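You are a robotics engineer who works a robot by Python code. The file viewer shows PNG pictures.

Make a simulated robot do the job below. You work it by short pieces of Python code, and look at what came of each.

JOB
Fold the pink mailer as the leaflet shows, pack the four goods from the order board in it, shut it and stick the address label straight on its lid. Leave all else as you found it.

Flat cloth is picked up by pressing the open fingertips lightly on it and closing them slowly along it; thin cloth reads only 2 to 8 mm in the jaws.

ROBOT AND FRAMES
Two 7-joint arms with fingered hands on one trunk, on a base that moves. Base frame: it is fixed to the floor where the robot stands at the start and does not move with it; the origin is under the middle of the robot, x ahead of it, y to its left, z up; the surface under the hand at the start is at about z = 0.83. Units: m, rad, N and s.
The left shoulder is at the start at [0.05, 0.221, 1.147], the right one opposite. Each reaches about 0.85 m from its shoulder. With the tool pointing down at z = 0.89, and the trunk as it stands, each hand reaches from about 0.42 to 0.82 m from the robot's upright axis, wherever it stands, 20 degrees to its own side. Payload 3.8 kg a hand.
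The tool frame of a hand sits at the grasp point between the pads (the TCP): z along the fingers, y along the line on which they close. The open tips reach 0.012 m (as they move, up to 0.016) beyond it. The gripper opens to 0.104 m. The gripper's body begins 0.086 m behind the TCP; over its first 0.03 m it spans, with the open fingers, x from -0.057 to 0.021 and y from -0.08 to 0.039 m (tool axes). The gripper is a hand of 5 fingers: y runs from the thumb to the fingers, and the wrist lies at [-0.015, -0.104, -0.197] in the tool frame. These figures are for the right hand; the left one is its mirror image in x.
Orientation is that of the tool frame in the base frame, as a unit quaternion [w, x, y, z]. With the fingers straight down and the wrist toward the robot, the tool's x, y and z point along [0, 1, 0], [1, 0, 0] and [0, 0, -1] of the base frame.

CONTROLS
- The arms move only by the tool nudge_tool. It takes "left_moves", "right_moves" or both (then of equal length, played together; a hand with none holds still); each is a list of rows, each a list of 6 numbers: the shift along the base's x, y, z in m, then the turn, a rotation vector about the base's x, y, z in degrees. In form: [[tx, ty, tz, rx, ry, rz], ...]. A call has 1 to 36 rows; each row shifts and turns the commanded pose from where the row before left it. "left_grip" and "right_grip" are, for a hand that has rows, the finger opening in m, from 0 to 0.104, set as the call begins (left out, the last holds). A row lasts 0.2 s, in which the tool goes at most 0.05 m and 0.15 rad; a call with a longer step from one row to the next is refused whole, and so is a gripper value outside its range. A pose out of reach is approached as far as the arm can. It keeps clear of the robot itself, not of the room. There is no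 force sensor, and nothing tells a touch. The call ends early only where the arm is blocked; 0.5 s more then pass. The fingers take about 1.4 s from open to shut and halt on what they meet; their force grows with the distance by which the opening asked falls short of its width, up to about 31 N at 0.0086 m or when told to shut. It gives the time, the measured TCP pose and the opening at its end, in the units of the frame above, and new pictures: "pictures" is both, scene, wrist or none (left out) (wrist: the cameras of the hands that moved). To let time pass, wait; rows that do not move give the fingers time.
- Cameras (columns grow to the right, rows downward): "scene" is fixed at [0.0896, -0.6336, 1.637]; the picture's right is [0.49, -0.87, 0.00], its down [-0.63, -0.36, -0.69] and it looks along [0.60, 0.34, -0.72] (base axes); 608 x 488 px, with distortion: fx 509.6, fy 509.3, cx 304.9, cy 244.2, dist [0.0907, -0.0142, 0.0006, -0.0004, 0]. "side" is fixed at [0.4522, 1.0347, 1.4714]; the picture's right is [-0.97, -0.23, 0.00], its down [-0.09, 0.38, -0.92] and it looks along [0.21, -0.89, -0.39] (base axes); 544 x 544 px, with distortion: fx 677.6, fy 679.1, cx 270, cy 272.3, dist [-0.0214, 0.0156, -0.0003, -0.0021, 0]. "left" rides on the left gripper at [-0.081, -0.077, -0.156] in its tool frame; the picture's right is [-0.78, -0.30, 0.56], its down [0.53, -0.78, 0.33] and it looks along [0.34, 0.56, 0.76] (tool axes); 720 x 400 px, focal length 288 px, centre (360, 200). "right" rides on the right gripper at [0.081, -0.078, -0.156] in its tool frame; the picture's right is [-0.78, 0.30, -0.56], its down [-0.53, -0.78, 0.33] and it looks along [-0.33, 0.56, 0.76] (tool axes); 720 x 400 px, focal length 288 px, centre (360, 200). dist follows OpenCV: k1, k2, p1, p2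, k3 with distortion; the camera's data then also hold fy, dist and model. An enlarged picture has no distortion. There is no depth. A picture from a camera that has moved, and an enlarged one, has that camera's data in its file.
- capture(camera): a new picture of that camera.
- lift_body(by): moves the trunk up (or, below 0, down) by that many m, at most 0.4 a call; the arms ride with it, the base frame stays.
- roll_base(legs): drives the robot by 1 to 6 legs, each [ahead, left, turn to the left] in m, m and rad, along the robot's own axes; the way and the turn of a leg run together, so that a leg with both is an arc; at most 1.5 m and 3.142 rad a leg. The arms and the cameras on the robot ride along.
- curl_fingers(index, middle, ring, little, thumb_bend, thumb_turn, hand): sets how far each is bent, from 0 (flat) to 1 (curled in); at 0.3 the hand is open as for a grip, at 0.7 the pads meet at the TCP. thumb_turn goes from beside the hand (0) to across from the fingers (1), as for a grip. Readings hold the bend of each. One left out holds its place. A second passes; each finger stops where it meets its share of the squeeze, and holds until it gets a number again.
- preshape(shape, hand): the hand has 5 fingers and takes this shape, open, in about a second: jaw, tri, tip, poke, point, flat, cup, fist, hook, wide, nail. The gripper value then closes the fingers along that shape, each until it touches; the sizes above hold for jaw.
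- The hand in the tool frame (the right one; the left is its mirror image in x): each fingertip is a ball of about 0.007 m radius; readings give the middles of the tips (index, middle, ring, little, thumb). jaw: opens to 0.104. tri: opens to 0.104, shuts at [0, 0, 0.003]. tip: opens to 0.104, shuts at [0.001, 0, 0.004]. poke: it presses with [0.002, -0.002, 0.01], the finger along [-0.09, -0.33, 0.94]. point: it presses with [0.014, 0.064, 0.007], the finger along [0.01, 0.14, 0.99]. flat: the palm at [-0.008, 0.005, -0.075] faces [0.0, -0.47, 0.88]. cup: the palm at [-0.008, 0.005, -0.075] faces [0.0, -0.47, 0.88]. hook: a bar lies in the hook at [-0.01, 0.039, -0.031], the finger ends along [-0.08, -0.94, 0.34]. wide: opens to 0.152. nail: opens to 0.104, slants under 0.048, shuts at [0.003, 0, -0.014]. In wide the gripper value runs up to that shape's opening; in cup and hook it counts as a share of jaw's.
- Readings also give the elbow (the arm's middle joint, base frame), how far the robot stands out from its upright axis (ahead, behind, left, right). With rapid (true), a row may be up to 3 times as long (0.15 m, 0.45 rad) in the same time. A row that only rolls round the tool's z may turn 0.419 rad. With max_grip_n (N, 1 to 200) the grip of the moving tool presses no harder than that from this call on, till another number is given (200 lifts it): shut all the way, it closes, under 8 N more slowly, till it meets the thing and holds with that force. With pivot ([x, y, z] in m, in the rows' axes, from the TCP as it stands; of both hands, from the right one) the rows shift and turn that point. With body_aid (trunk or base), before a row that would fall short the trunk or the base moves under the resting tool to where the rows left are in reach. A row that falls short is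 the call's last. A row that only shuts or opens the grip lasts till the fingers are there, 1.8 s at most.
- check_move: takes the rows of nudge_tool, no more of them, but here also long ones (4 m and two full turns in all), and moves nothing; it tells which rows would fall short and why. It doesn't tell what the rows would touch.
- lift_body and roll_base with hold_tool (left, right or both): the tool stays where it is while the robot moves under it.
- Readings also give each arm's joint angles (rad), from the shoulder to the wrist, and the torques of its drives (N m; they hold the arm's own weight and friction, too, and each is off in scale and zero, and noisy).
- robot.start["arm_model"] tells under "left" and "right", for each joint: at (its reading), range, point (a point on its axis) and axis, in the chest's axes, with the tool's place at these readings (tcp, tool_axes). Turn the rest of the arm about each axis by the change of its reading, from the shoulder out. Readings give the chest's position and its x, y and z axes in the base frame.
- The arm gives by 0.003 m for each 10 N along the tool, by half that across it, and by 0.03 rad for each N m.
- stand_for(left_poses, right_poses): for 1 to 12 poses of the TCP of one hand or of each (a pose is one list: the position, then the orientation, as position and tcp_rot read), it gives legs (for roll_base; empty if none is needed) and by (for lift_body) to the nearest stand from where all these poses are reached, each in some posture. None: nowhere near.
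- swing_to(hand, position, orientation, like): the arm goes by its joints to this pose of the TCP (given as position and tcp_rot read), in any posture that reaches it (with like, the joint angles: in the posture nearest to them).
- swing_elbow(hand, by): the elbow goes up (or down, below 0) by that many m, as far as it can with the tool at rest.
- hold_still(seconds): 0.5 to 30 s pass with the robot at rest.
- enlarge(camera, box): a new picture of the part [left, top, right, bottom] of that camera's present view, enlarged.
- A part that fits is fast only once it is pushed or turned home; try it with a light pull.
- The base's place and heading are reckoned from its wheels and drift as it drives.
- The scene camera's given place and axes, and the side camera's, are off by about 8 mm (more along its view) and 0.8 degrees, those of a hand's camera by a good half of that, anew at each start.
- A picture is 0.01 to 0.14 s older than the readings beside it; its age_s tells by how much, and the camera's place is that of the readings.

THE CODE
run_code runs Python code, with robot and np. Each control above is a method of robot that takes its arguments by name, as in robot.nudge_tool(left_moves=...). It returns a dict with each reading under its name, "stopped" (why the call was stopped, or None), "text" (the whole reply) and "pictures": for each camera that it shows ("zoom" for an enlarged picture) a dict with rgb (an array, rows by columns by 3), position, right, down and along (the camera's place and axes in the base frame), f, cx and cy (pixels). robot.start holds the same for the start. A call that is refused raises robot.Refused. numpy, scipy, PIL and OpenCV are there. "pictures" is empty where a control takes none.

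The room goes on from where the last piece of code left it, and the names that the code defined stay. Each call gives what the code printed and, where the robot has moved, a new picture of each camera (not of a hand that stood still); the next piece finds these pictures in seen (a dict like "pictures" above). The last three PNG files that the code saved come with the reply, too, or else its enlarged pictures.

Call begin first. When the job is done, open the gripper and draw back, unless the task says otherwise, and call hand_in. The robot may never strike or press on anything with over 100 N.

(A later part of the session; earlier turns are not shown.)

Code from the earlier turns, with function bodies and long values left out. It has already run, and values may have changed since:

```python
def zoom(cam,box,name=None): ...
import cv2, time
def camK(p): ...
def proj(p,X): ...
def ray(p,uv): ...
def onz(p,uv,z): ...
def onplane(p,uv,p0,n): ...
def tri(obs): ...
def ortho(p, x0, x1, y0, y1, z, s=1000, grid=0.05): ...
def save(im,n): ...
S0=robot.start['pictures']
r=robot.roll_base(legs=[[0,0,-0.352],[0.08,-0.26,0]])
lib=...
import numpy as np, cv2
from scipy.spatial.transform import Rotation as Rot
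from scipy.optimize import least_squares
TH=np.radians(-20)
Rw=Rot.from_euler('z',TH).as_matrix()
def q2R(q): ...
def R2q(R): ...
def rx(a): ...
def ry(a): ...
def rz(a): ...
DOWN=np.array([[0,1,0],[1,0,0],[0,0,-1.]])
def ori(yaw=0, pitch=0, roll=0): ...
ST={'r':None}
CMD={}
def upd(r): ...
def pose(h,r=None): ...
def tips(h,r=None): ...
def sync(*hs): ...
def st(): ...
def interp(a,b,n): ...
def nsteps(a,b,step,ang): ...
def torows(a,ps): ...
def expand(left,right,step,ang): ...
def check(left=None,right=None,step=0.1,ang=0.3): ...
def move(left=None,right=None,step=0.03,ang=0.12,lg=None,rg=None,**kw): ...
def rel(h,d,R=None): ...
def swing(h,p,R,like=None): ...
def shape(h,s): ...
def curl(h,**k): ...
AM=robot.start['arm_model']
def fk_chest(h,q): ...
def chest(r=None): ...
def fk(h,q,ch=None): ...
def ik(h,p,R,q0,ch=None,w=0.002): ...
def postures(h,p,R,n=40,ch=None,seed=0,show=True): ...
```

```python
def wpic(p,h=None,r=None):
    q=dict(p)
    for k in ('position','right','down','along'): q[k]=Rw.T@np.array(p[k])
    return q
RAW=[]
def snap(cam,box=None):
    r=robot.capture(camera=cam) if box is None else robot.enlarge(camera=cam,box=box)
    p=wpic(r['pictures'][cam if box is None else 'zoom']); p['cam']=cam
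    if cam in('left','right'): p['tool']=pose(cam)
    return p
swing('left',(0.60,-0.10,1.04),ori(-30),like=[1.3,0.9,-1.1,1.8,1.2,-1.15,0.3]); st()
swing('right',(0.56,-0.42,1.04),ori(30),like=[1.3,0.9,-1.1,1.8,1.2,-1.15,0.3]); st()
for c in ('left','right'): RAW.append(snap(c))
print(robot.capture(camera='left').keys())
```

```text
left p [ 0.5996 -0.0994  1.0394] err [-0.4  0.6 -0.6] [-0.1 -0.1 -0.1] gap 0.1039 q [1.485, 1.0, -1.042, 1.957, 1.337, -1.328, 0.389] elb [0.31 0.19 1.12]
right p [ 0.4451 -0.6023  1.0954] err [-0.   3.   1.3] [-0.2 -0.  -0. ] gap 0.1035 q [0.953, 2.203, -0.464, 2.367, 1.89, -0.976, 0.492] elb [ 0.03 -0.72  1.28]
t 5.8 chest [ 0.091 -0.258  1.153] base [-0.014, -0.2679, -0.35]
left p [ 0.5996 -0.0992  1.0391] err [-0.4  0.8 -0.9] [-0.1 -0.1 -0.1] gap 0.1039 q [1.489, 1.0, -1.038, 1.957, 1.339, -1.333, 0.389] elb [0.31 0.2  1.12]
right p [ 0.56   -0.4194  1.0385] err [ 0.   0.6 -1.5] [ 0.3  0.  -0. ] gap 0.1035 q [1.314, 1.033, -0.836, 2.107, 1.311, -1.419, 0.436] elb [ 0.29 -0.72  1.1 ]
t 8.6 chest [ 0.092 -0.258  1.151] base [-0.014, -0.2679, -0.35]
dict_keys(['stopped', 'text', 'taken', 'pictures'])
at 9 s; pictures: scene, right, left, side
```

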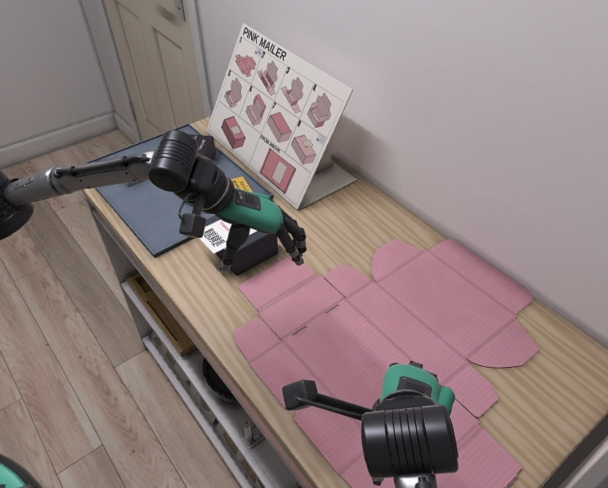

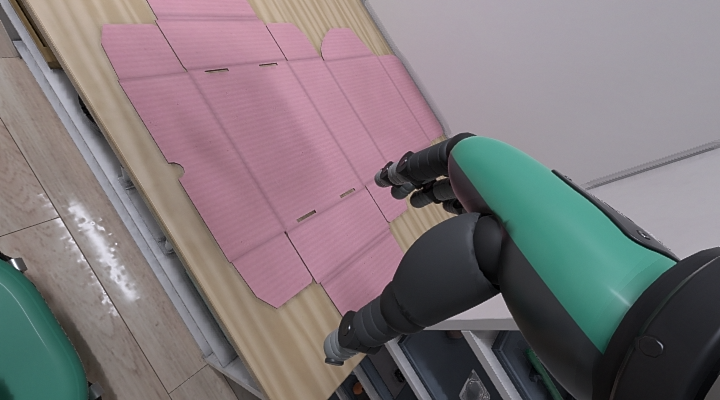

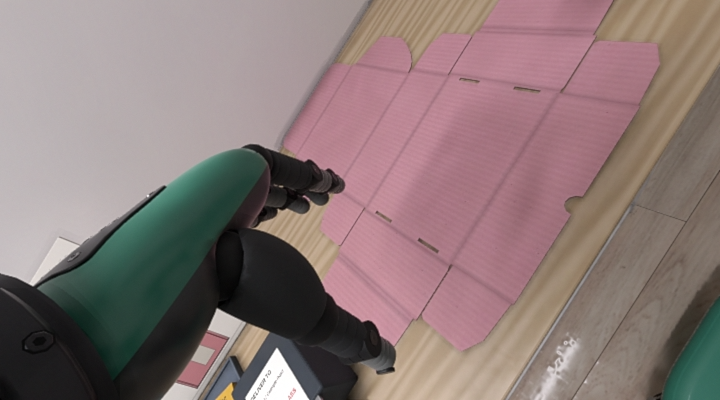

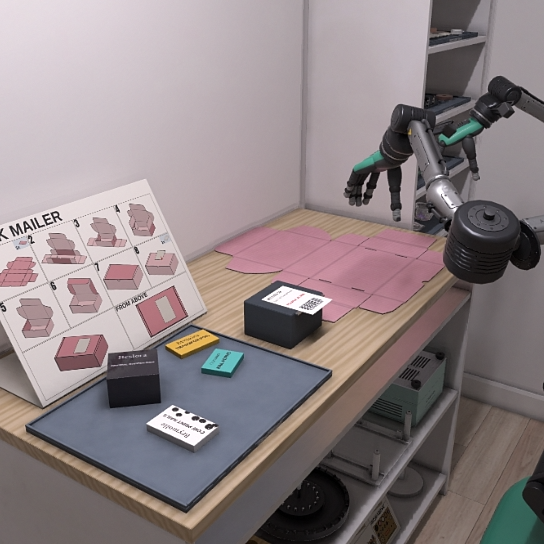

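```python
SZ={'scene':(608,488),'side':(544,544),'left':(720,400),'right':(720,400)}
def mosaic(cam,k=2,box=None):
    W,H=SZ[cam]; base=S0[cam]
    x0,y0,x1,y1=box or (0,0,W,H)
    tw,thh=W/k,H/k
    nx=int(np.ceil((x1-x0)/(tw-6)));ny=int(np.ceil((y1-y0)/(thh-6)))
    f=base['f']*k; cx=(base['cx']-x0+0.5)*k-0.5; cy=(base['cy']-y0+0.5)*k-0.5
    out=np.zeros((int((y1-y0)*k),int((x1-x0)*k),3),np.uint8)
    for i in range(nx):
        for j in range(ny):
            a=x0+(x1-x0-tw)*(i/(nx-1) if nx>1 else 0.5); b=y0+(y1-y0-thh)*(j/(ny-1) if ny>1 else 0.5)
            a=min(max(a,0),W-tw); b=min(max(b,0),H-thh)
            p=snap(cam,[float(a),float(b),float(a+tw),float(b+thh)])
            s=f/p['f']; M=np.array([[s,0,cx-s*p['cx']],[0,s,cy-s*p['cy']]])
            w=cv2.warpAffine(p['rgb'],M,out.shape[1::-1],flags=cv2.INTER_LINEAR)
            m=cv2.warpAffine(np.full(p['rgb'].shape[:2],255,np.uint8),M,out.shape[1::-1])
            m=cv2.erode(m,np.ones((3,3),np.uint8))==255
            out[m]=w[m]
    q=dict(p); q.update(rgb=out,f=f,cx=cx,cy=cy); return q
t=time.time()
CAL=[]
CAL.append(mosaic('left')); CAL.append(mosaic('right')); print(time.time()-t)
save(CAL[0]['rgb'],'a.png')
for (pl,Rl),(pr,Rr) in [(((0.62,-0.05,1.00),ori(-5,0,0)),((0.56,-0.45,1.00),ori(5,0,0))),
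                        (((0.72,-0.08,1.02),ori(-50,-10,0)),((0.66,-0.42,1.02),ori(50,-10,0))),
                        (((0.62,-0.10,0.95),ori(-30,20,0)),((0.60,-0.42,0.95),ori(30,20,0))),
                        (((0.68,-0.08,1.08),ori(-15,-15,-15)),((0.62,-0.42,1.08),ori(15,-15,15)))]:
    ok=move(left=(pl,Rl),right=(pr,Rr)); upd(robot.hold_still(seconds=0.5)); st()
    CAL.append(mosaic('left')); CAL.append(mosaic('right'))
print(time.time()-t)
```

```text
18.349169731140137
left p [ 0.6209 -0.0501  1.0017] err [ 0.9 -0.1  1.7] [ 0.2 -0.1  0.1] gap 0.1039 q [1.435, 1.054, -1.105, 1.984, 1.07, -1.375, 0.796] elb [0.3  0.2  1.12]
right p [ 0.5606 -0.4486  0.9991] err [ 0.6  1.4 -0.9] [ 0.3 -0.   0.4] gap 0.1035 q [1.234, 1.091, -0.895, 2.213, 1.031, -1.489, 0.887] elb [ 0.28 -0.73  1.09]
t 10.9 chest [ 0.091 -0.259  1.154] base [-0.014, -0.2679, -0.35]
left p [ 0.72   -0.0797  1.0197] err [-0.   0.3 -0.3] [0.1 0.3 0. ] gap 0.1039 q [1.628, 0.562, -1.117, 1.075, 1.487, -1.461, -0.396] elb [0.4  0.1  1.14]
right p [ 0.6603 -0.4186  1.0199] err [ 0.3  1.4 -0.1] [-0.2 -0.   0.1] gap 0.1035 q [1.457, 0.658, -0.932, 1.44, 1.384, -1.548, -0.206] elb [ 0.37 -0.64  1.1 ]
t 13.4 chest [ 0.092 -0.257  1.152] base [-0.014, -0.2679, -0.35]
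left p [ 0.6188 -0.1007  0.951 ] err [-1.2 -0.7  1. ] [-0.1  0.1 -0. ] gap 0.1039 q [1.086, 1.194, -1.026, 2.115, 0.937, -0.721, 0.513] elb [0.25 0.22 1.08]
right p [ 0.5994 -0.4202  0.9519] err [-0.6 -0.2  1.9] [-0.2 -0.1  0. ] gap 0.1035 q [0.876, 1.196, -0.81, 2.183, 0.918, -0.771, 0.483] elb [ 0.23 -0.74  1.07]
t 16.1 chest [ 0.092 -0.259  1.153] base [-0.014, -0.2679, -0.35]
left p [ 0.6792 -0.0806  1.079 ] err [-0.8 -0.6 -1. ] [ 0.1  0.  -0. ] gap 0.1039 q [1.648, 0.668, -1.023, 1.255, 1.482, -1.59, 0.346] elb [0.38 0.12 1.15]
right p [ 0.6201 -0.4199  1.0795] err [ 0.1  0.1 -0.5] [ 0.   0.3 -0. ] gap 0.1035 q [1.473, 0.726, -0.815, 1.562, 1.414, -1.698, 0.51] elb [ 0.36 -0.66  1.11]
t 18.2 chest [ 0.093 -0.26   1.152] base [-0.014, -0.2679, -0.35]
77.79377961158752
at 18 s; pictures: scene, right, left, side, a.png
```

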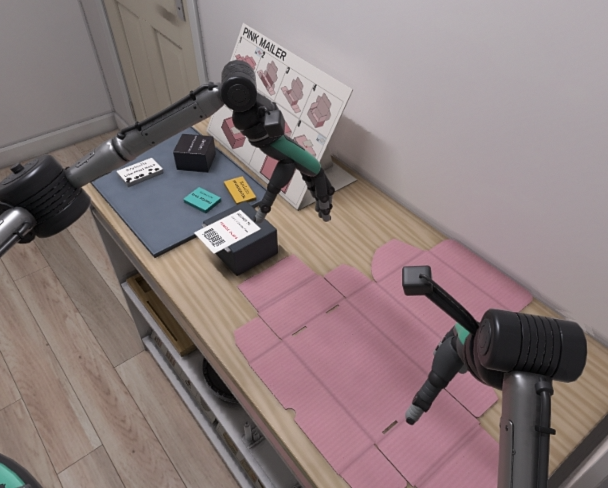

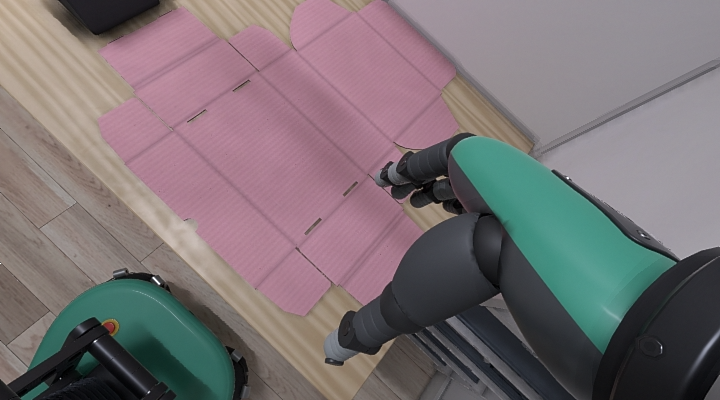

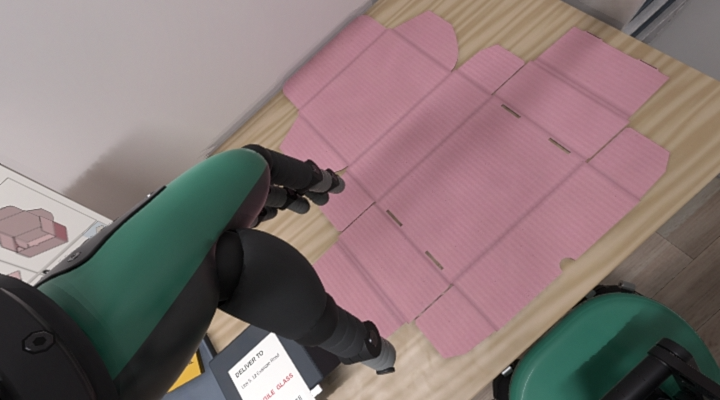

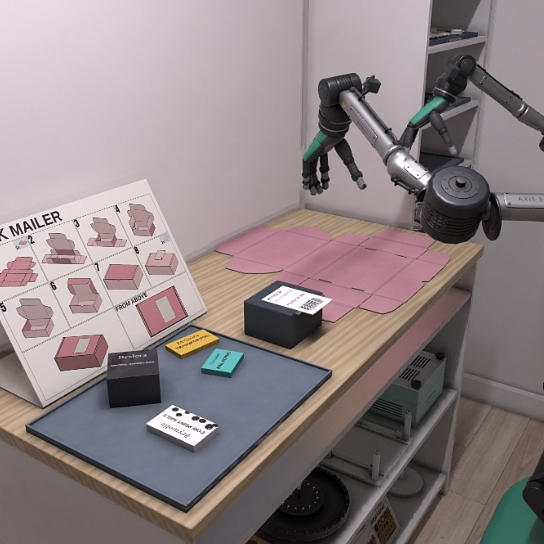

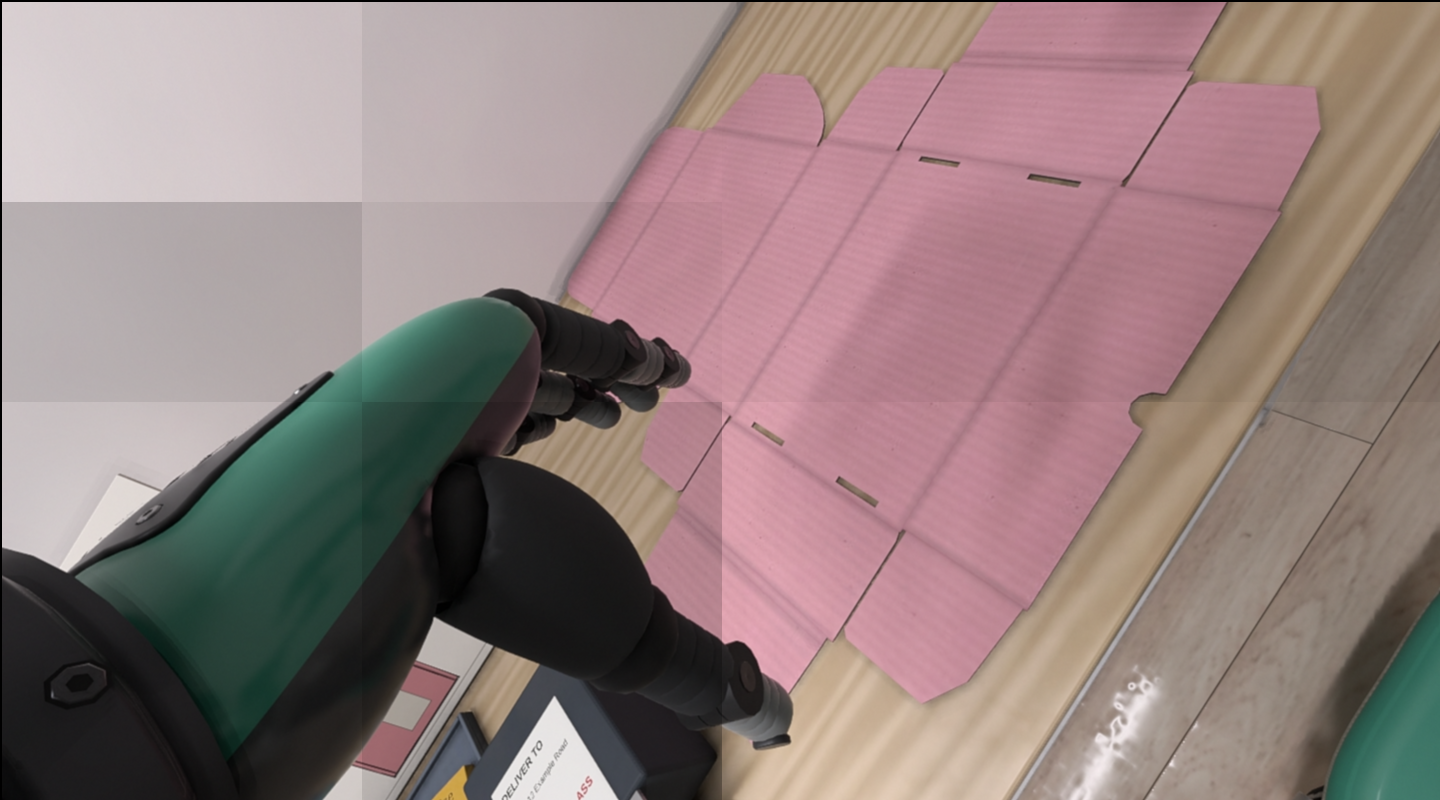

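```python
SC=mosaic('scene',2,(150,150,608,488)); SD=mosaic('side',3,(180,180,500,400))
save(ortho(CAL[8],0.48,1.12,-0.62,0.12,0.832,s=1600),'a.png')
save(ortho(CAL[9],0.48,1.12,-0.62,0.12,0.832,s=1600),'b.png')
ims=[ortho(c,0.48,1.12,-0.62,0.12,0.832,s=500,grid=0.1) for c in CAL+[SC,SD]]
save(np.vstack([np.hstack(ims[i:i+4]) for i in (0,4,8)]),'c.png')
```

```text
at 18 s; pictures: a.png, b.png, c.png
```

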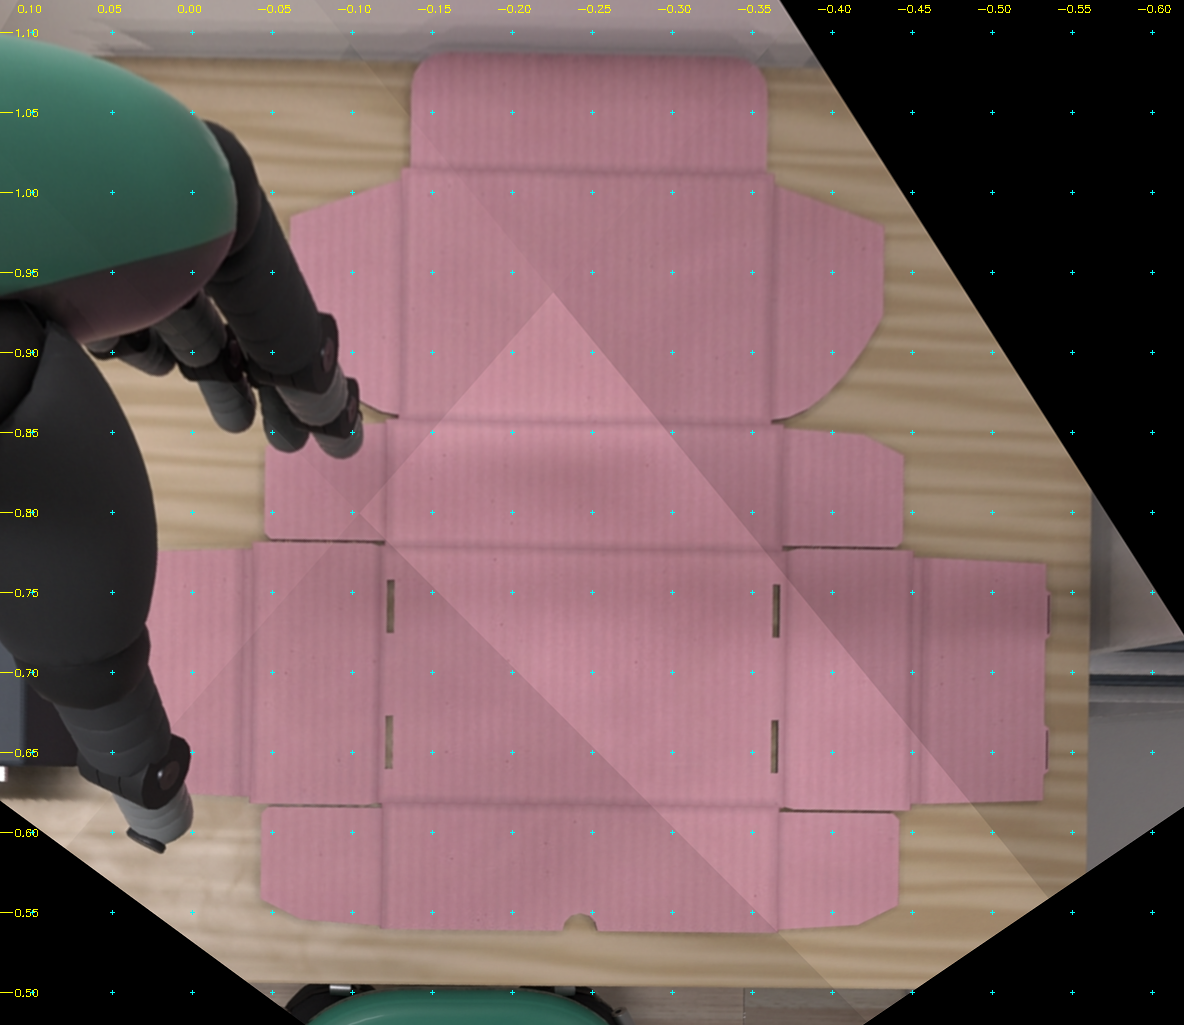

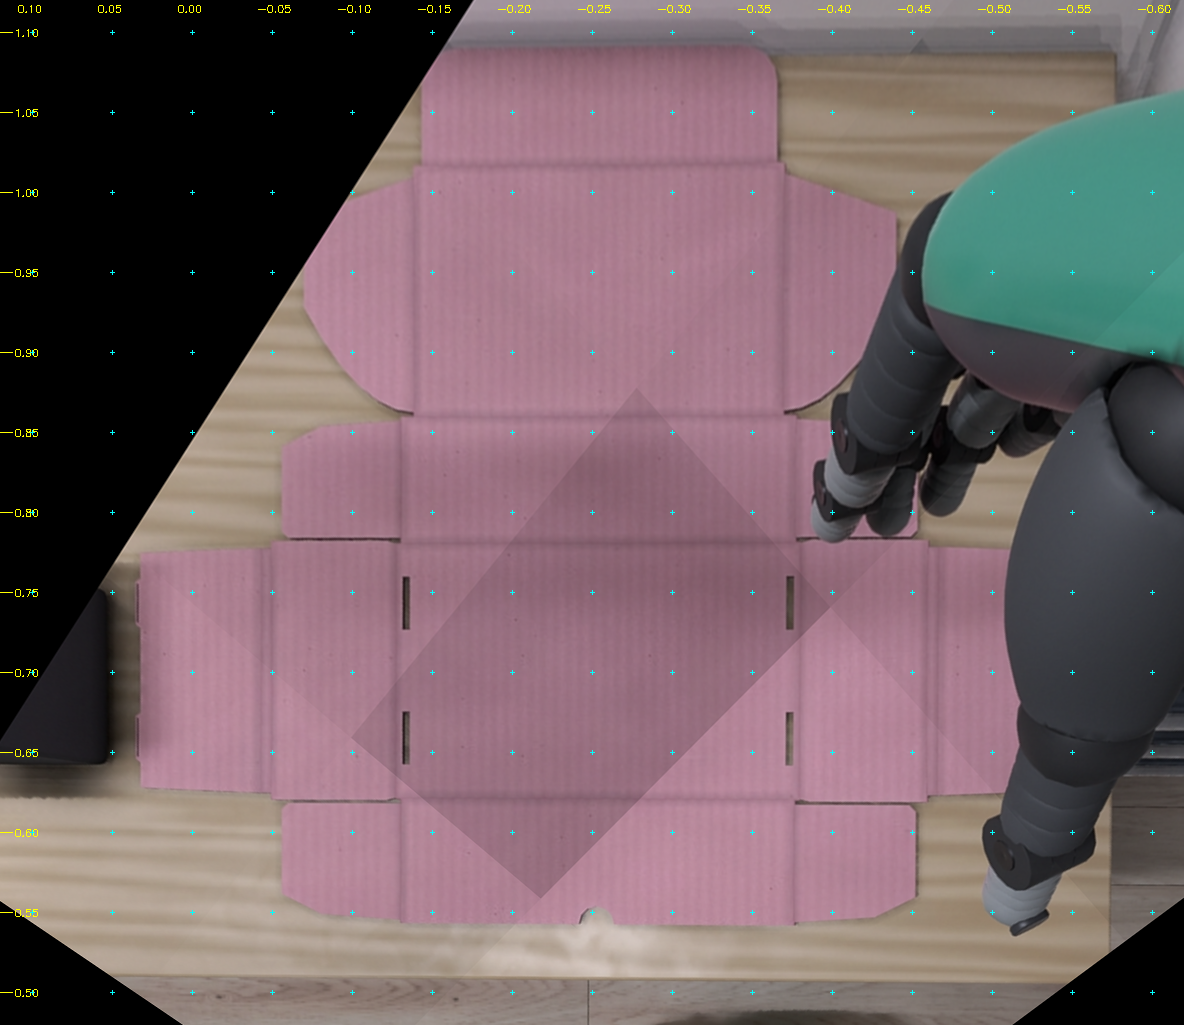

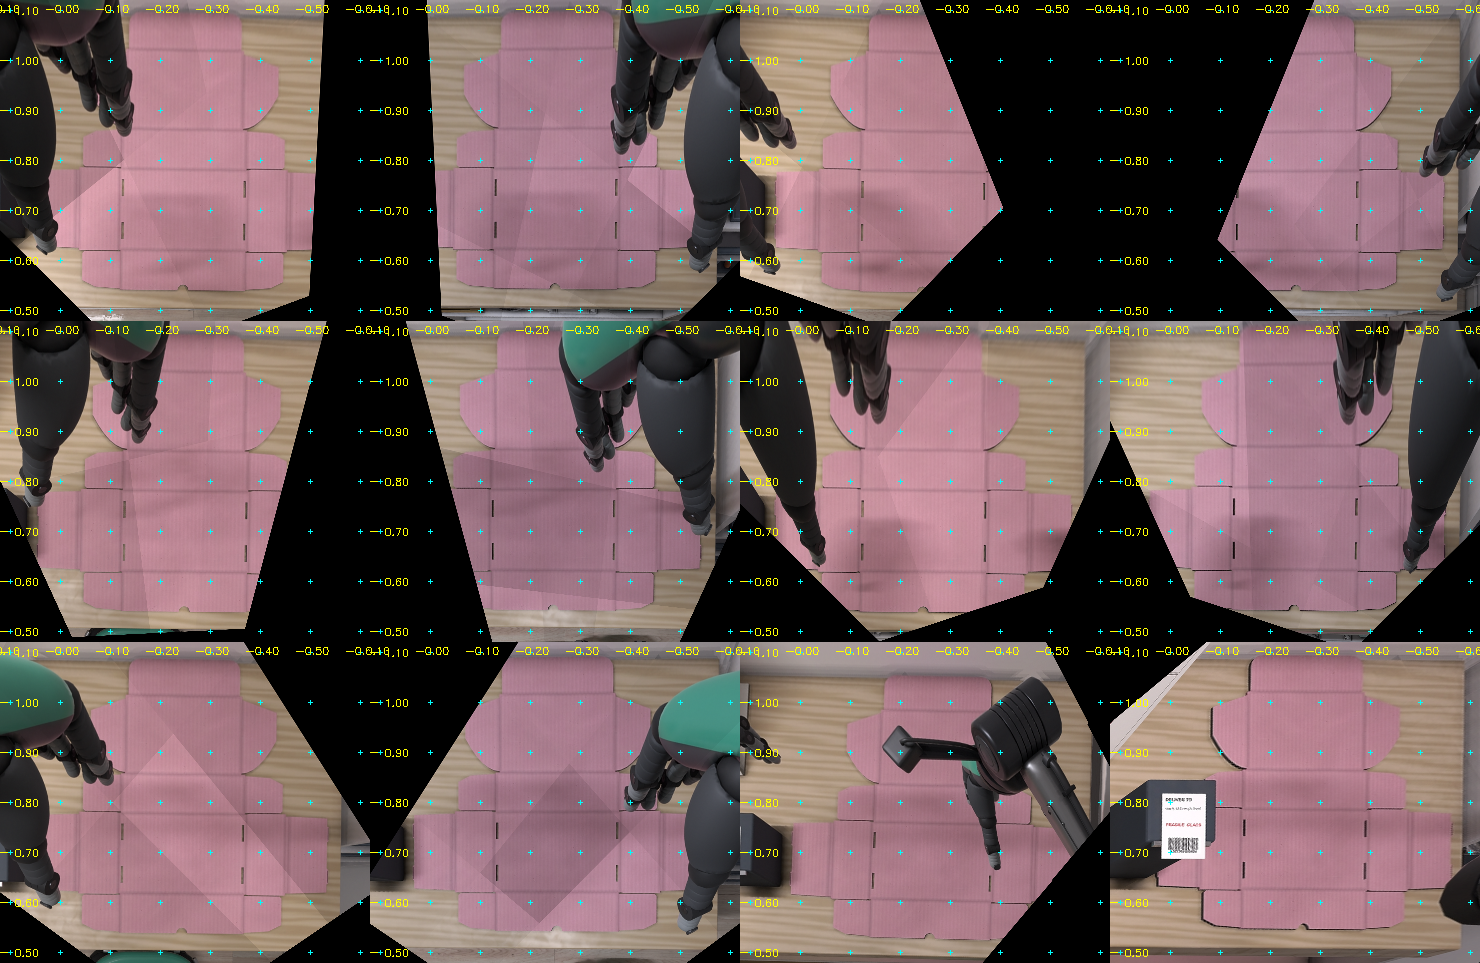

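```python
def pinkness(im):
    f=im.astype(np.float32); s=f.sum(2)+20
    return np.clip(((f[...,0]*0.35+f[...,2]*0.65-f[...,1])/s*3-0.0)/0.13,0,1).astype(np.float32)
F0=[(0.741,-0.124),(0.656,-0.123),(0.738,-0.365),(0.653,-0.364),(0.546,-0.242),(0.553,-0.048),(0.552,-0.437),(0.617,-0.043),(0.612,-0.443),
 (0.84,-0.048),(0.838,-0.441),(0.78,-0.445),(0.783,-0.045),(0.985,-0.062),(0.978,-0.432),(0.855,-0.372),(0.858,-0.125),(1.010,-0.133),(1.008,-0.362),(0.768,-0.533),(0.62,-0.532),(0.775,0.04),(0.627,0.04),(1.08,-0.141),(1.078,-0.355)]
VIEWS=CAL+[SC,SD,dict(wpic(S0['scene']),cam='scene')]
s=2000; X0,X1,Y0,Y1=0.46,1.16,-0.64,0.14
OR=[ortho(c,X0,X1,Y0,Y1,0.832,s=s,grid=0) for c in VIEWS]
PK=[cv2.GaussianBlur(pinkness(o),(0,0),1.2) for o in OR]
valid=[(o.astype(int).sum(2)>60) for o in OR]
save((np.hstack([PK[8],PK[9]])[::2,::2]*255).astype(np.uint8),'a.png')
def rc(x,y): return (X1-x)*s,(Y1-y)*s
OBS=[]
off9=np.array([0.002,-0.009])
for k,(x,y) in enumerate(F0):
    ref=8
    if k in (9,16,21,22): ref=9; x,y=np.array([x,y])+off9
    r0,c0=[int(round(v)) for v in rc(x,y)]; hw=44 if k<4 else 34
    T=PK[ref][r0-hw:r0+hw+1,c0-hw:c0+hw+1]
    for i,c in enumerate(VIEWS):
        sw=36 if i<10 else 70
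        a,b=max(r0-hw-sw,0),max(c0-hw-sw,0)
        I=PK[i][a:r0+hw+sw+1,b:c0+hw+sw+1]
        M=cv2.matchTemplate(I,T,cv2.TM_CCOEFF_NORMED); _,mx,_,(u,v)=cv2.minMaxLoc(M)
        if mx<(0.8 if k<4 else 0.93) or u in (0,M.shape[1]-1) or v in (0,M.shape[0]-1): continue
        du=0.5*(M[v,u-1]-M[v,u+1])/(M[v,u-1]-2*M[v,u]+M[v,u+1]); dv=0.5*(M[v-1,u]-M[v+1,u])/(M[v-1,u]-2*M[v,u]+M[v+1,u])
        rr,cc=a+v+dv+hw,b+u+du+hw
        if valid[i][int(rr)-hw:int(rr)+hw,int(cc)-hw:int(cc)+hw].mean()<0.9: continue
        OBS.append((i,k,proj(c,[X1-rr/s,Y1-cc/s,0.832])))
print(len(OBS),[sum(o[0]==i for o in OBS) for i in range(len(VIEWS))],[sum(o[1]==k for o in OBS) for k in range(len(F0))])
CN=['left','right','scene','side']
def corr(p,d):
    R=np.array([p['right'],p['down'],p['along']]); q=dict(p)
    q['position']=np.array(p['position'])+R.T@d[:3]
    R2=Rot.from_rotvec(d[3:]).as_matrix().T@R
    q['right'],q['down'],q['along']=R2; return q
def res(x):
    D={c:x[6*i:6*i+6] for i,c in enumerate(CN)}; P=x[24:].reshape(-1,3)
    V=[corr(v,D[v['cam']]) for v in VIEWS]; o=[]
    for i,k,uv in OBS:
        dist=np.linalg.norm(P[k]-V[i]['position'])
        o+=list((proj(V[i],P[k])-uv)/V[i]['f']*dist/0.0008)
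    for c in CN:
        sg=(0.005,0.008) if c in('left','right') else (0.015,0.02)
        o+=list(D[c][:3]/sg[0])+list(D[c][3:]/sg[1])
    o+=list((P[:4,2]-P[:4,2].mean())/0.0003)+list((P[:,2]-P[:4,2].mean())/0.005)
    return np.array(o)
x0=np.r_[np.zeros(24),np.array([[a,b,0.832] for a,b in F0]).ravel()]
sol=least_squares(res,x0,loss='soft_l1',x_scale=0.01,max_nfev=40)
DC={c:sol.x[6*i:6*i+6] for i,c in enumerate(CN)}; print(DC); FP=sol.x[24:].reshape(-1,3); print(FP)
e=res(sol.x)[:2*len(OBS)].reshape(-1,2); e=np.linalg.norm(e,axis=1)*0.8; print(np.median(e),np.percentile(e,[80,90,97]))
```

```text
216 [18, 18, 12, 12, 15, 14, 17, 14, 22, 18, 15, 19, 22] [10, 11, 11, 11, 12, 9, 7, 11, 9, 11, 8, 10, 9, 9, 8, 9, 11, 9, 8, 4, 3, 4, 4, 8, 10]
{'left': array([ 0.0062, -0.0021,  0.0042, -0.0002,  0.0053,  0.0035]), 'right': array([-0.0051,  0.0043,  0.0033,  0.005 , -0.0124,  0.0148]), 'scene': array([-0.0096, -0.0105,  0.006 ,  0.0022,  0.0047, -0.0206]), 'side': array([-0.0182, -0.0276,  0.0267, -0.0194,  0.0145, -0.0174])}
[[ 0.7365 -0.1309  0.8333]
 [ 0.6529 -0.1298  0.8332]
 [ 0.7325 -0.3686  0.8332]
 [ 0.649  -0.3675  0.8333]
 [ 0.5437 -0.247   0.8331]
 [ 0.5519 -0.0553  0.834 ]
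 [ 0.549  -0.4396  0.833 ]
 [ 0.6143 -0.0504  0.8343]
 [ 0.6081 -0.4457  0.8331]
 [ 0.8359 -0.0552  0.8349]
 [ 0.8309 -0.4437  0.8333]
 [ 0.7742 -0.4478  0.8331]
 [ 0.7775 -0.0535  0.8351]
 [ 0.9752 -0.0715  0.8354]
 [ 0.9692 -0.4355  0.8329]
 [ 0.8488 -0.3773  0.8321]
 [ 0.8515 -0.1319  0.8345]
 [ 1.0047 -0.1389  0.832 ]
 [ 0.9983 -0.3666  0.8329]
 [ 0.7636 -0.536   0.832 ]
 [ 0.6158 -0.5343  0.8323]
 [ 0.7645  0.0238  0.8404]
 [ 0.63    0.0484  0.8291]
 [ 1.0666 -0.149   0.8347]
 [ 1.0657 -0.3591  0.8338]]
0.9001578990388666 [ 2.5718 14.3163 32.6365]
at 18 s; pictures: a.png
```

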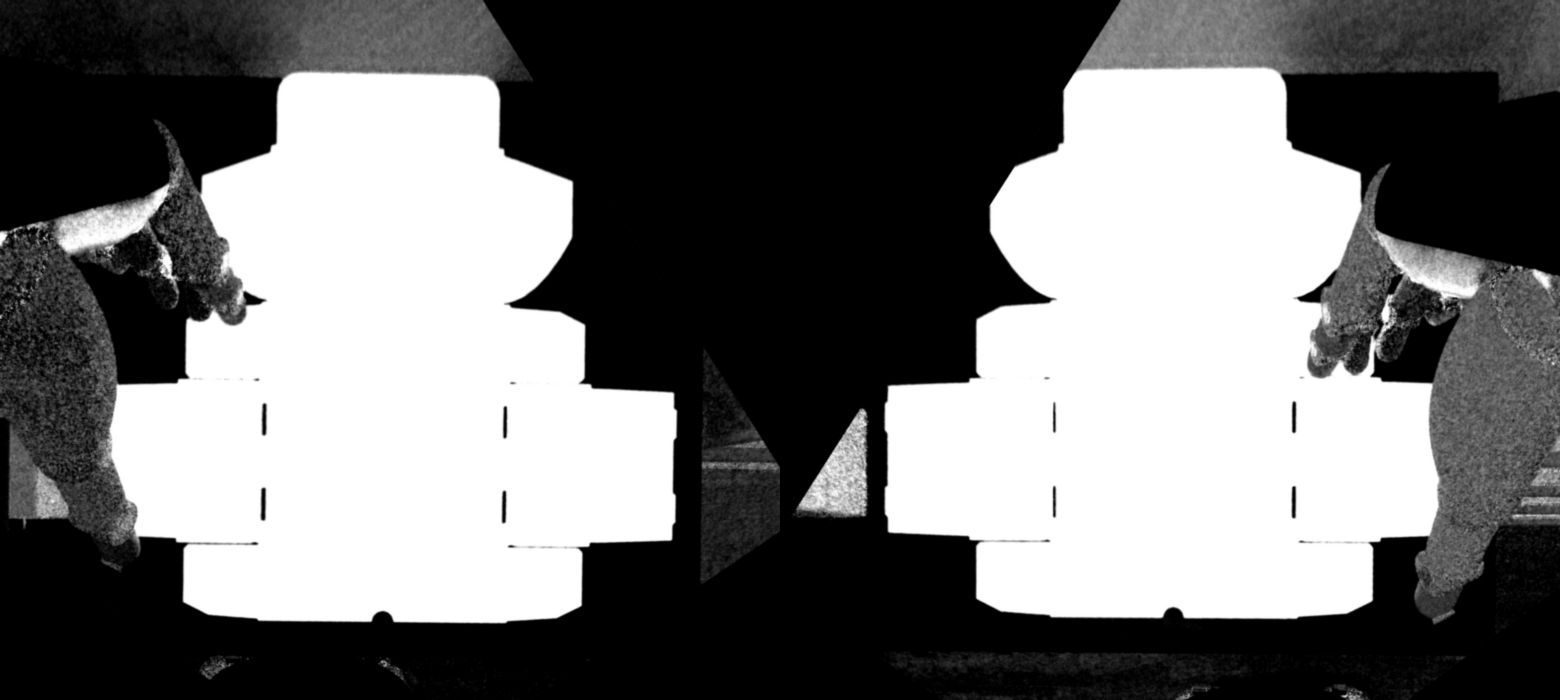

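```python
ALL=list(OBS)
for thr in (5,2.5,2.0):
    e=np.linalg.norm(res(sol.x)[:2*len(OBS)].reshape(-1,2),axis=1)*0.8
    OBS=[o for o,ee in zip(OBS,e) if ee<thr]
    sol=least_squares(res,sol.x,loss='soft_l1',x_scale=0.01,max_nfev=20)
e=np.linalg.norm(res(sol.x)[:2*len(OBS)].reshape(-1,2),axis=1)*0.8
print(len(OBS),[sum(o[0]==i for o in OBS) for i in range(len(VIEWS))],np.median(e),np.percentile(e,[80,90,97]))
DC={c:sol.x[6*i:6*i+6] for i,c in enumerate(CN)}; print(DC); FP=sol.x[24:].reshape(-1,3); print(FP[:,2])
VC=[corr(v,DC[v['cam']]) for v in VIEWS]
ims=[ortho(c,0.48,1.12,-0.62,0.12,0.833,s=1600,grid=0) for c in VC]
A=np.stack(ims[:10]).astype(np.float32)
good=np.stack([(i.astype(int).sum(2)>270) for i in ims[:10]])
mean=(A*good[...,None]).sum(0)/np.maximum(good.sum(0),1)[...,None]
save(mean.astype(np.uint8),'a.png')
save(((ims[11].astype(int)+ims[12]+mean)/3).astype(np.uint8),'b.png')
save(ortho(VC[8],0.48,1.12,-0.62,0.12,0.833,s=1600),'c.png')
```

```text
185 [18, 18, 11, 12, 15, 14, 16, 13, 22, 15, 10, 8, 13] 0.5458816830513454 [0.8915 1.1261 1.5078]
{'left': array([ 0.0054, -0.0015,  0.0035,  0.0005,  0.0064,  0.0026]), 'right': array([-0.0046,  0.0036,  0.0021,  0.003 , -0.0127,  0.0143]), 'scene': array([ 0.0012, -0.0004, -0.0064,  0.0179, -0.0054, -0.0113]), 'side': array([ 0.0078, -0.0112,  0.0015, -0.0104, -0.0023,  0.0049])}
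[0.8334 0.8333 0.8332 0.8333 0.8337 0.8346 0.8338 0.8341 0.833  0.8346 0.8326 0.8324 0.8341 0.8347 0.8325 0.8318 0.8339 0.8341 0.8322 0.8325 0.8337 0.8355
 0.8333 0.834  0.8329]
at 18 s; pictures: a.png, b.png, c.png
```

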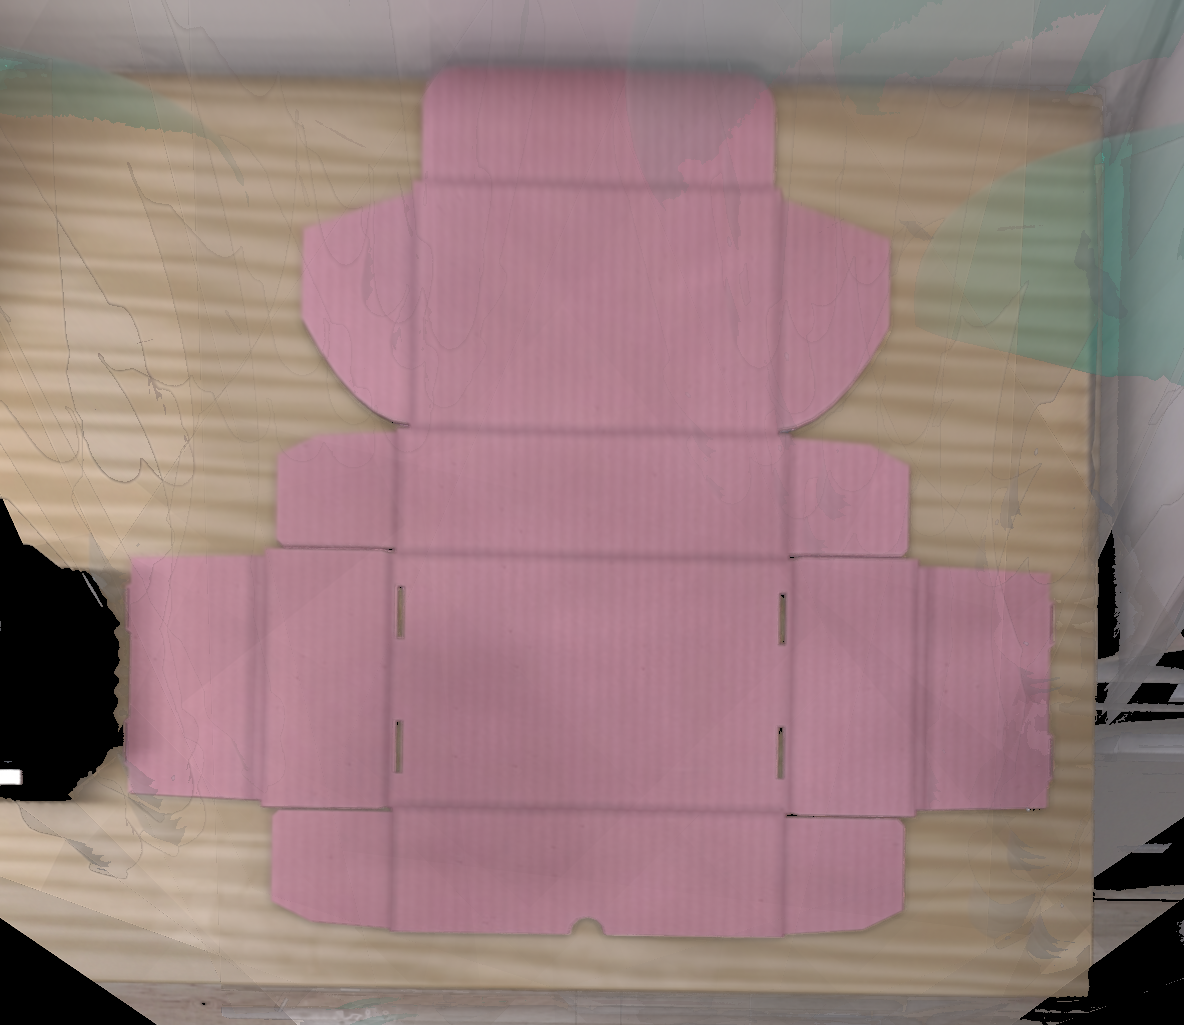

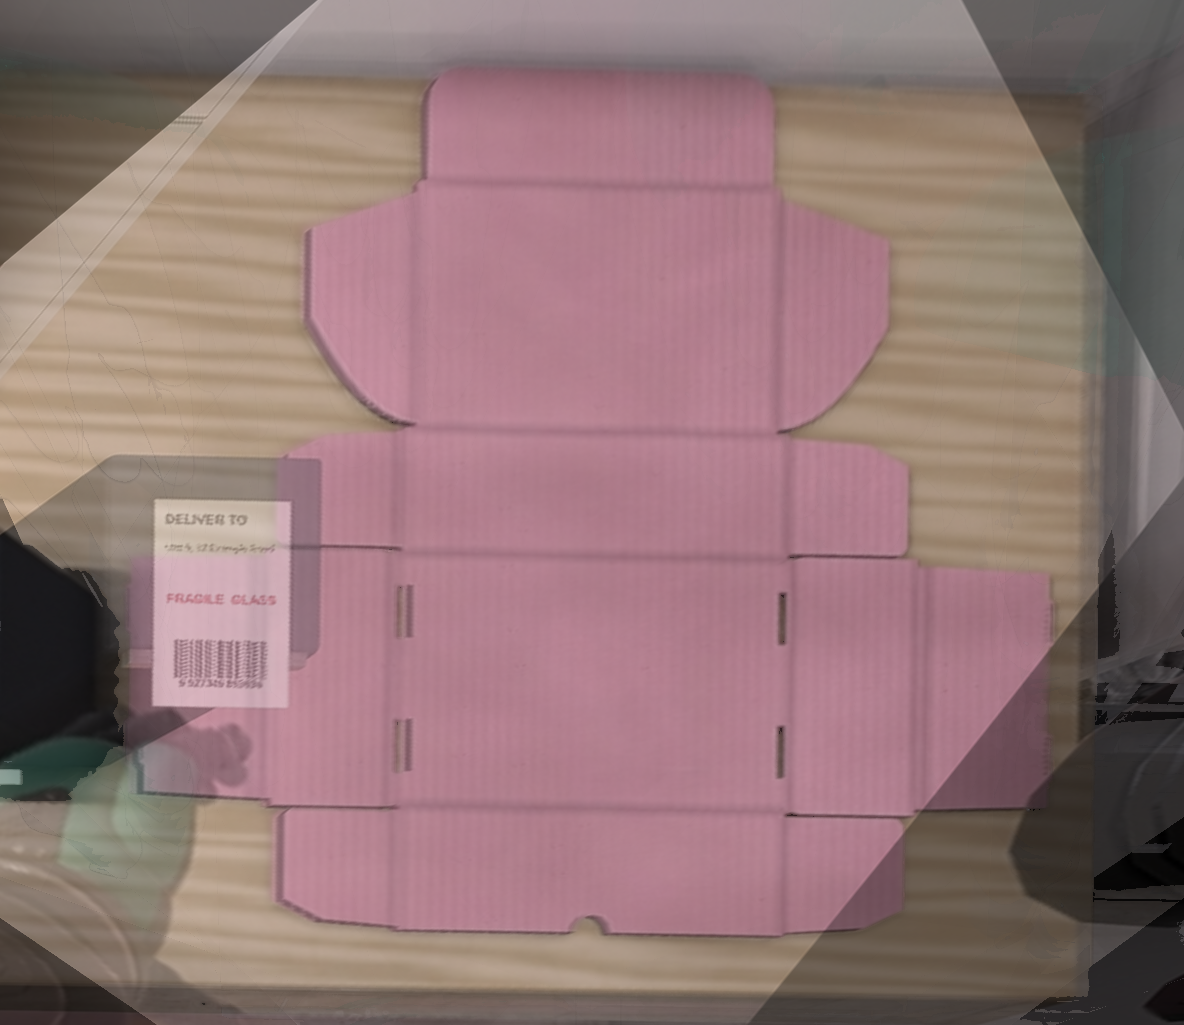

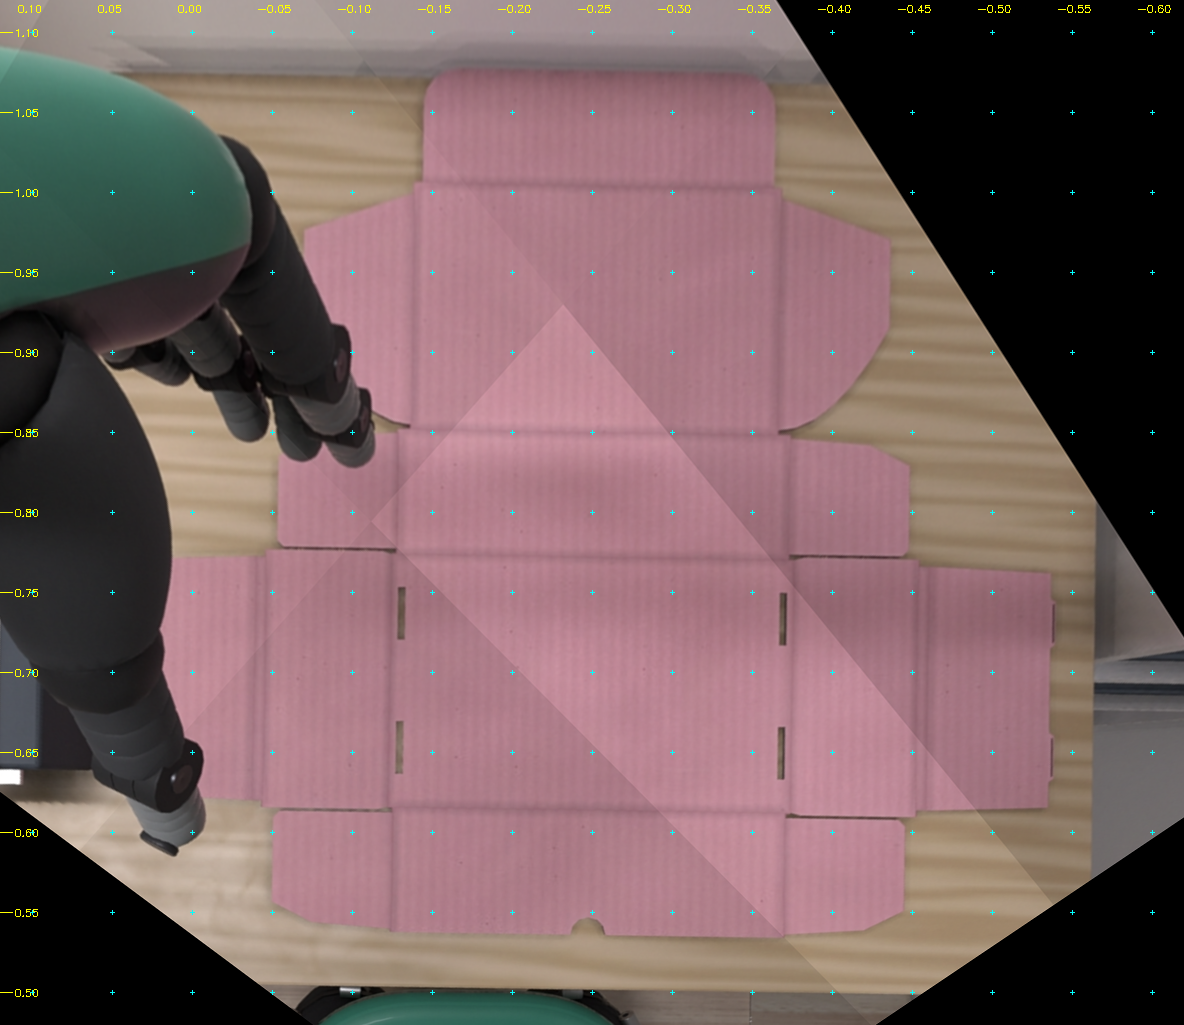

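```python
_snap=snap
def snap(cam,box=None):
    p=_snap(cam,box); return corr(p,DC[cam])
def cur(cam): return corr(dict(wpic(seen[cam]),cam=cam),DC[cam])
move(left=((0.60,-0.02,1.02),ori(-30)),right=((0.64,-0.30,1.0),ori(0)))
FT={}
for b in (0,0.15,0.3,0.45,0.6,0.7,0.85,1.0):
    r=curl('right',index=b,middle=b,ring=b,little=b,thumb_bend=0,thumb_turn=0); 
    FT[b]=np.array(r['right_fingertips']); print(b,r['right_bend'],r['right_fingertips'])
r=curl('right',index=0,middle=0,ring=0,little=0)
for tt in (0,0.5,1.0):
    for tb in (0,0.3,0.6,1.0):
        r=curl('right',thumb_bend=tb,thumb_turn=tt); print(tt,tb,r['right_bend'][4:],r['right_fingertips'][4])
r=shape('right','nail'); print(r['right_bend'],r['right_fingertips'])
for g in (0.08,0.048,0.03,0.01,0.0):
    r=upd(robot.nudge_tool(right_moves=[[0]*6],right_grip=g)); print(g,r['right_finger_gap'],r['right_bend'],r['right_fingertips'])
upd(robot.nudge_tool(right_moves=[[0]*6],right_grip=0.04)); st()
p=snap('side');uv=proj(p,pose('right')[0]);print(uv)
save(snap('side',[uv[0]-50,uv[1]-70,uv[0]+50,uv[1]+30])['rgb'],'a.png')
p=snap('left');uv=proj(p,pose('right')[0]);print(uv)
```

```text
0 [0.17, 0.05, 0.0, 0.1, 0.1, 0.6] [[0.01, 0.0749, -0.0055], [-0.0107, 0.1002, -0.0136], [-0.0333, 0.097, -0.0235], [-0.0514, 0.0686, -0.0295], [0.059, -0.0741, -0.0201]]
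0.15 [0.15, 0.15, 0.15, 0.15, 0.13, 0.15] [[0.009, 0.0787, -0.0082], [-0.0098, 0.0837, -0.0024], [-0.0292, 0.0798, -0.0086], [-0.0482, 0.067, -0.0262], [0.1019, -0.052, -0.0677]]
0.3 [0.31, 0.3, 0.3, 0.3, 0.03, 0.0] [[0.0068, 0.0573, 0.0031], [-0.0116, 0.0584, 0.0039], [-0.0259, 0.0593, 0.0], [-0.0436, 0.0571, -0.0191], [0.1073, -0.0443, -0.0897]]
0.45 [0.32, 0.45, 0.44, 0.44, 0.03, 0.0] [[0.0066, 0.0555, 0.0041], [-0.0113, 0.0404, 0.0039], [-0.0274, 0.041, -0.0004], [-0.043, 0.0424, -0.0131], [0.1073, -0.0443, -0.0897]]
0.6 [0.44, 0.6, 0.6, 0.47, 0.03, 0.0] [[0.0063, 0.034, 0.0074], [-0.0113, 0.0203, 0.0038], [-0.028, 0.0196, 0.0012], [-0.0456, 0.037, -0.0113], [0.1073, -0.0443, -0.0897]]
0.7 [0.7, 0.7, 0.7, 0.57, 0.02, 0.0] [[0.0056, 0.0067, 0.0043], [-0.0115, 0.0069, 0.0038], [-0.0283, 0.0071, 0.0012], [-0.0402, 0.0221, -0.0091], [0.1073, -0.0443, -0.0897]]
0.85 [0.79, 0.83, 0.82, 0.65, 0.02, 0.0] [[0.0054, -0.0107, -0.0117], [-0.0107, -0.0128, -0.0221], [-0.0237, -0.0145, -0.0232], [-0.0405, 0.0102, -0.0103], [0.1073, -0.0443, -0.0897]]
1.0 [0.89, 0.96, 0.94, 0.73, 0.02, 0.0] [[0.0041, -0.018, -0.0367], [-0.0091, -0.0125, -0.051], [-0.0231, -0.0187, -0.0531], [-0.0396, -0.0037, -0.0129], [0.1073, -0.0443, -0.0897]]
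0 0 [0.02, 0.0] [0.1073, -0.0443, -0.0897]
0 0.3 [0.34, 0.02] [0.1084, -0.0284, -0.0798]
0 0.6 [0.4, 0.12] [0.0962, 0.0054, -0.0678]
0 1.0 [1.0, 0.14] [0.0407, 0.0426, -0.052]
0.5 0 [0.14, 0.36] [0.0819, -0.0655, -0.0371]
0.5 0.3 [0.3, 0.5] [0.0712, -0.0567, -0.0212]
0.5 0.6 [0.32, 0.5] [0.0679, -0.0364, -0.0133]
0.5 1.0 [1.0, 0.26] [0.0327, 0.0358, -0.0372]
1.0 0 [0.08, 0.45] [0.0713, -0.071, -0.0285]
1.0 0.3 [0.32, 0.99] [0.0014, -0.0599, 0.0013]
1.0 0.6 [0.32, 1.0] [-0.0024, -0.0339, 0.0059]
1.0 1.0 [0.81, 0.81] [0.0056, 0.0199, -0.0072]
[0.3, 0.9, 0.92, 0.92, 0.32, 0.97] [[0.0011, 0.06, 0.002], [-0.0095, -0.0041, -0.0408], [-0.0245, -0.0087, -0.0504], [-0.0388, -0.0076, -0.0551], [0.0007, -0.056, 0.0031]]
0.08 0.0761 [0.41, 0.93, 0.95, 0.96, 0.4, 0.99] [[-0.0002, 0.0447, 0.0033], [-0.0094, -0.0041, -0.047], [-0.0249, -0.0068, -0.0557], [-0.0363, -0.0076, -0.062], [-0.0004, -0.0452, 0.0031]]
0.048 0.0451 [0.63, 0.94, 0.96, 0.97, 0.39, 1.0] [[0.0005, 0.0281, -0.0135], [-0.0089, -0.0038, -0.0472], [-0.0249, -0.0068, -0.0557], [-0.0348, -0.0087, -0.062], [0.0008, -0.0287, -0.0128]]
0.03 0.0306 [0.7, 0.93, 0.95, 0.96, 0.5, 1.0] [[0.0026, 0.0217, -0.0139], [-0.0089, -0.004, -0.0469], [-0.0254, -0.0073, -0.0549], [-0.036, -0.0079, -0.0617], [0.0019, -0.0222, -0.0156]]
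0.01 0.0092 [0.74, 0.93, 0.95, 0.96, 0.5, 1.0] [[0.0033, 0.0117, -0.0138], [-0.008, -0.0046, -0.0484], [-0.0247, -0.0066, -0.0559], [-0.036, -0.0079, -0.0617], [0.0035, -0.0123, -0.0153]]
0.0 0.0 [0.77, 0.94, 0.96, 0.98, 0.51, 1.0] [[0.0049, 0.0032, -0.0143], [-0.0088, -0.0046, -0.0485], [-0.0243, -0.0075, -0.0577], [-0.0373, -0.0081, -0.0639], [0.0026, -0.0064, -0.0155]]
left p [ 0.6004 -0.0206  1.0203] err [ 0.4 -0.6  0.3] [-0.2  0.3  0.1] gap 0.1039 q [1.375, 1.196, -0.972, 1.936, 1.443, -1.243, 0.188] elb [0.26 0.23 1.12]
right p [ 0.639  -0.3009  1.0001] err [-1.  -0.9  0.1] [0.  0.3 0. ] gap 0.0394 q [1.468, 0.492, -1.141, 1.766, 0.815, -1.628, 1.072] elb [ 0.39 -0.59  1.09]
t 54.5 chest [ 0.092 -0.258  1.152] base [-0.014, -0.2679, -0.35]
[398.9641 199.4544]
[526.0807 -70.4647]
at 55 s; pictures: scene, right, left, side, a.png
```

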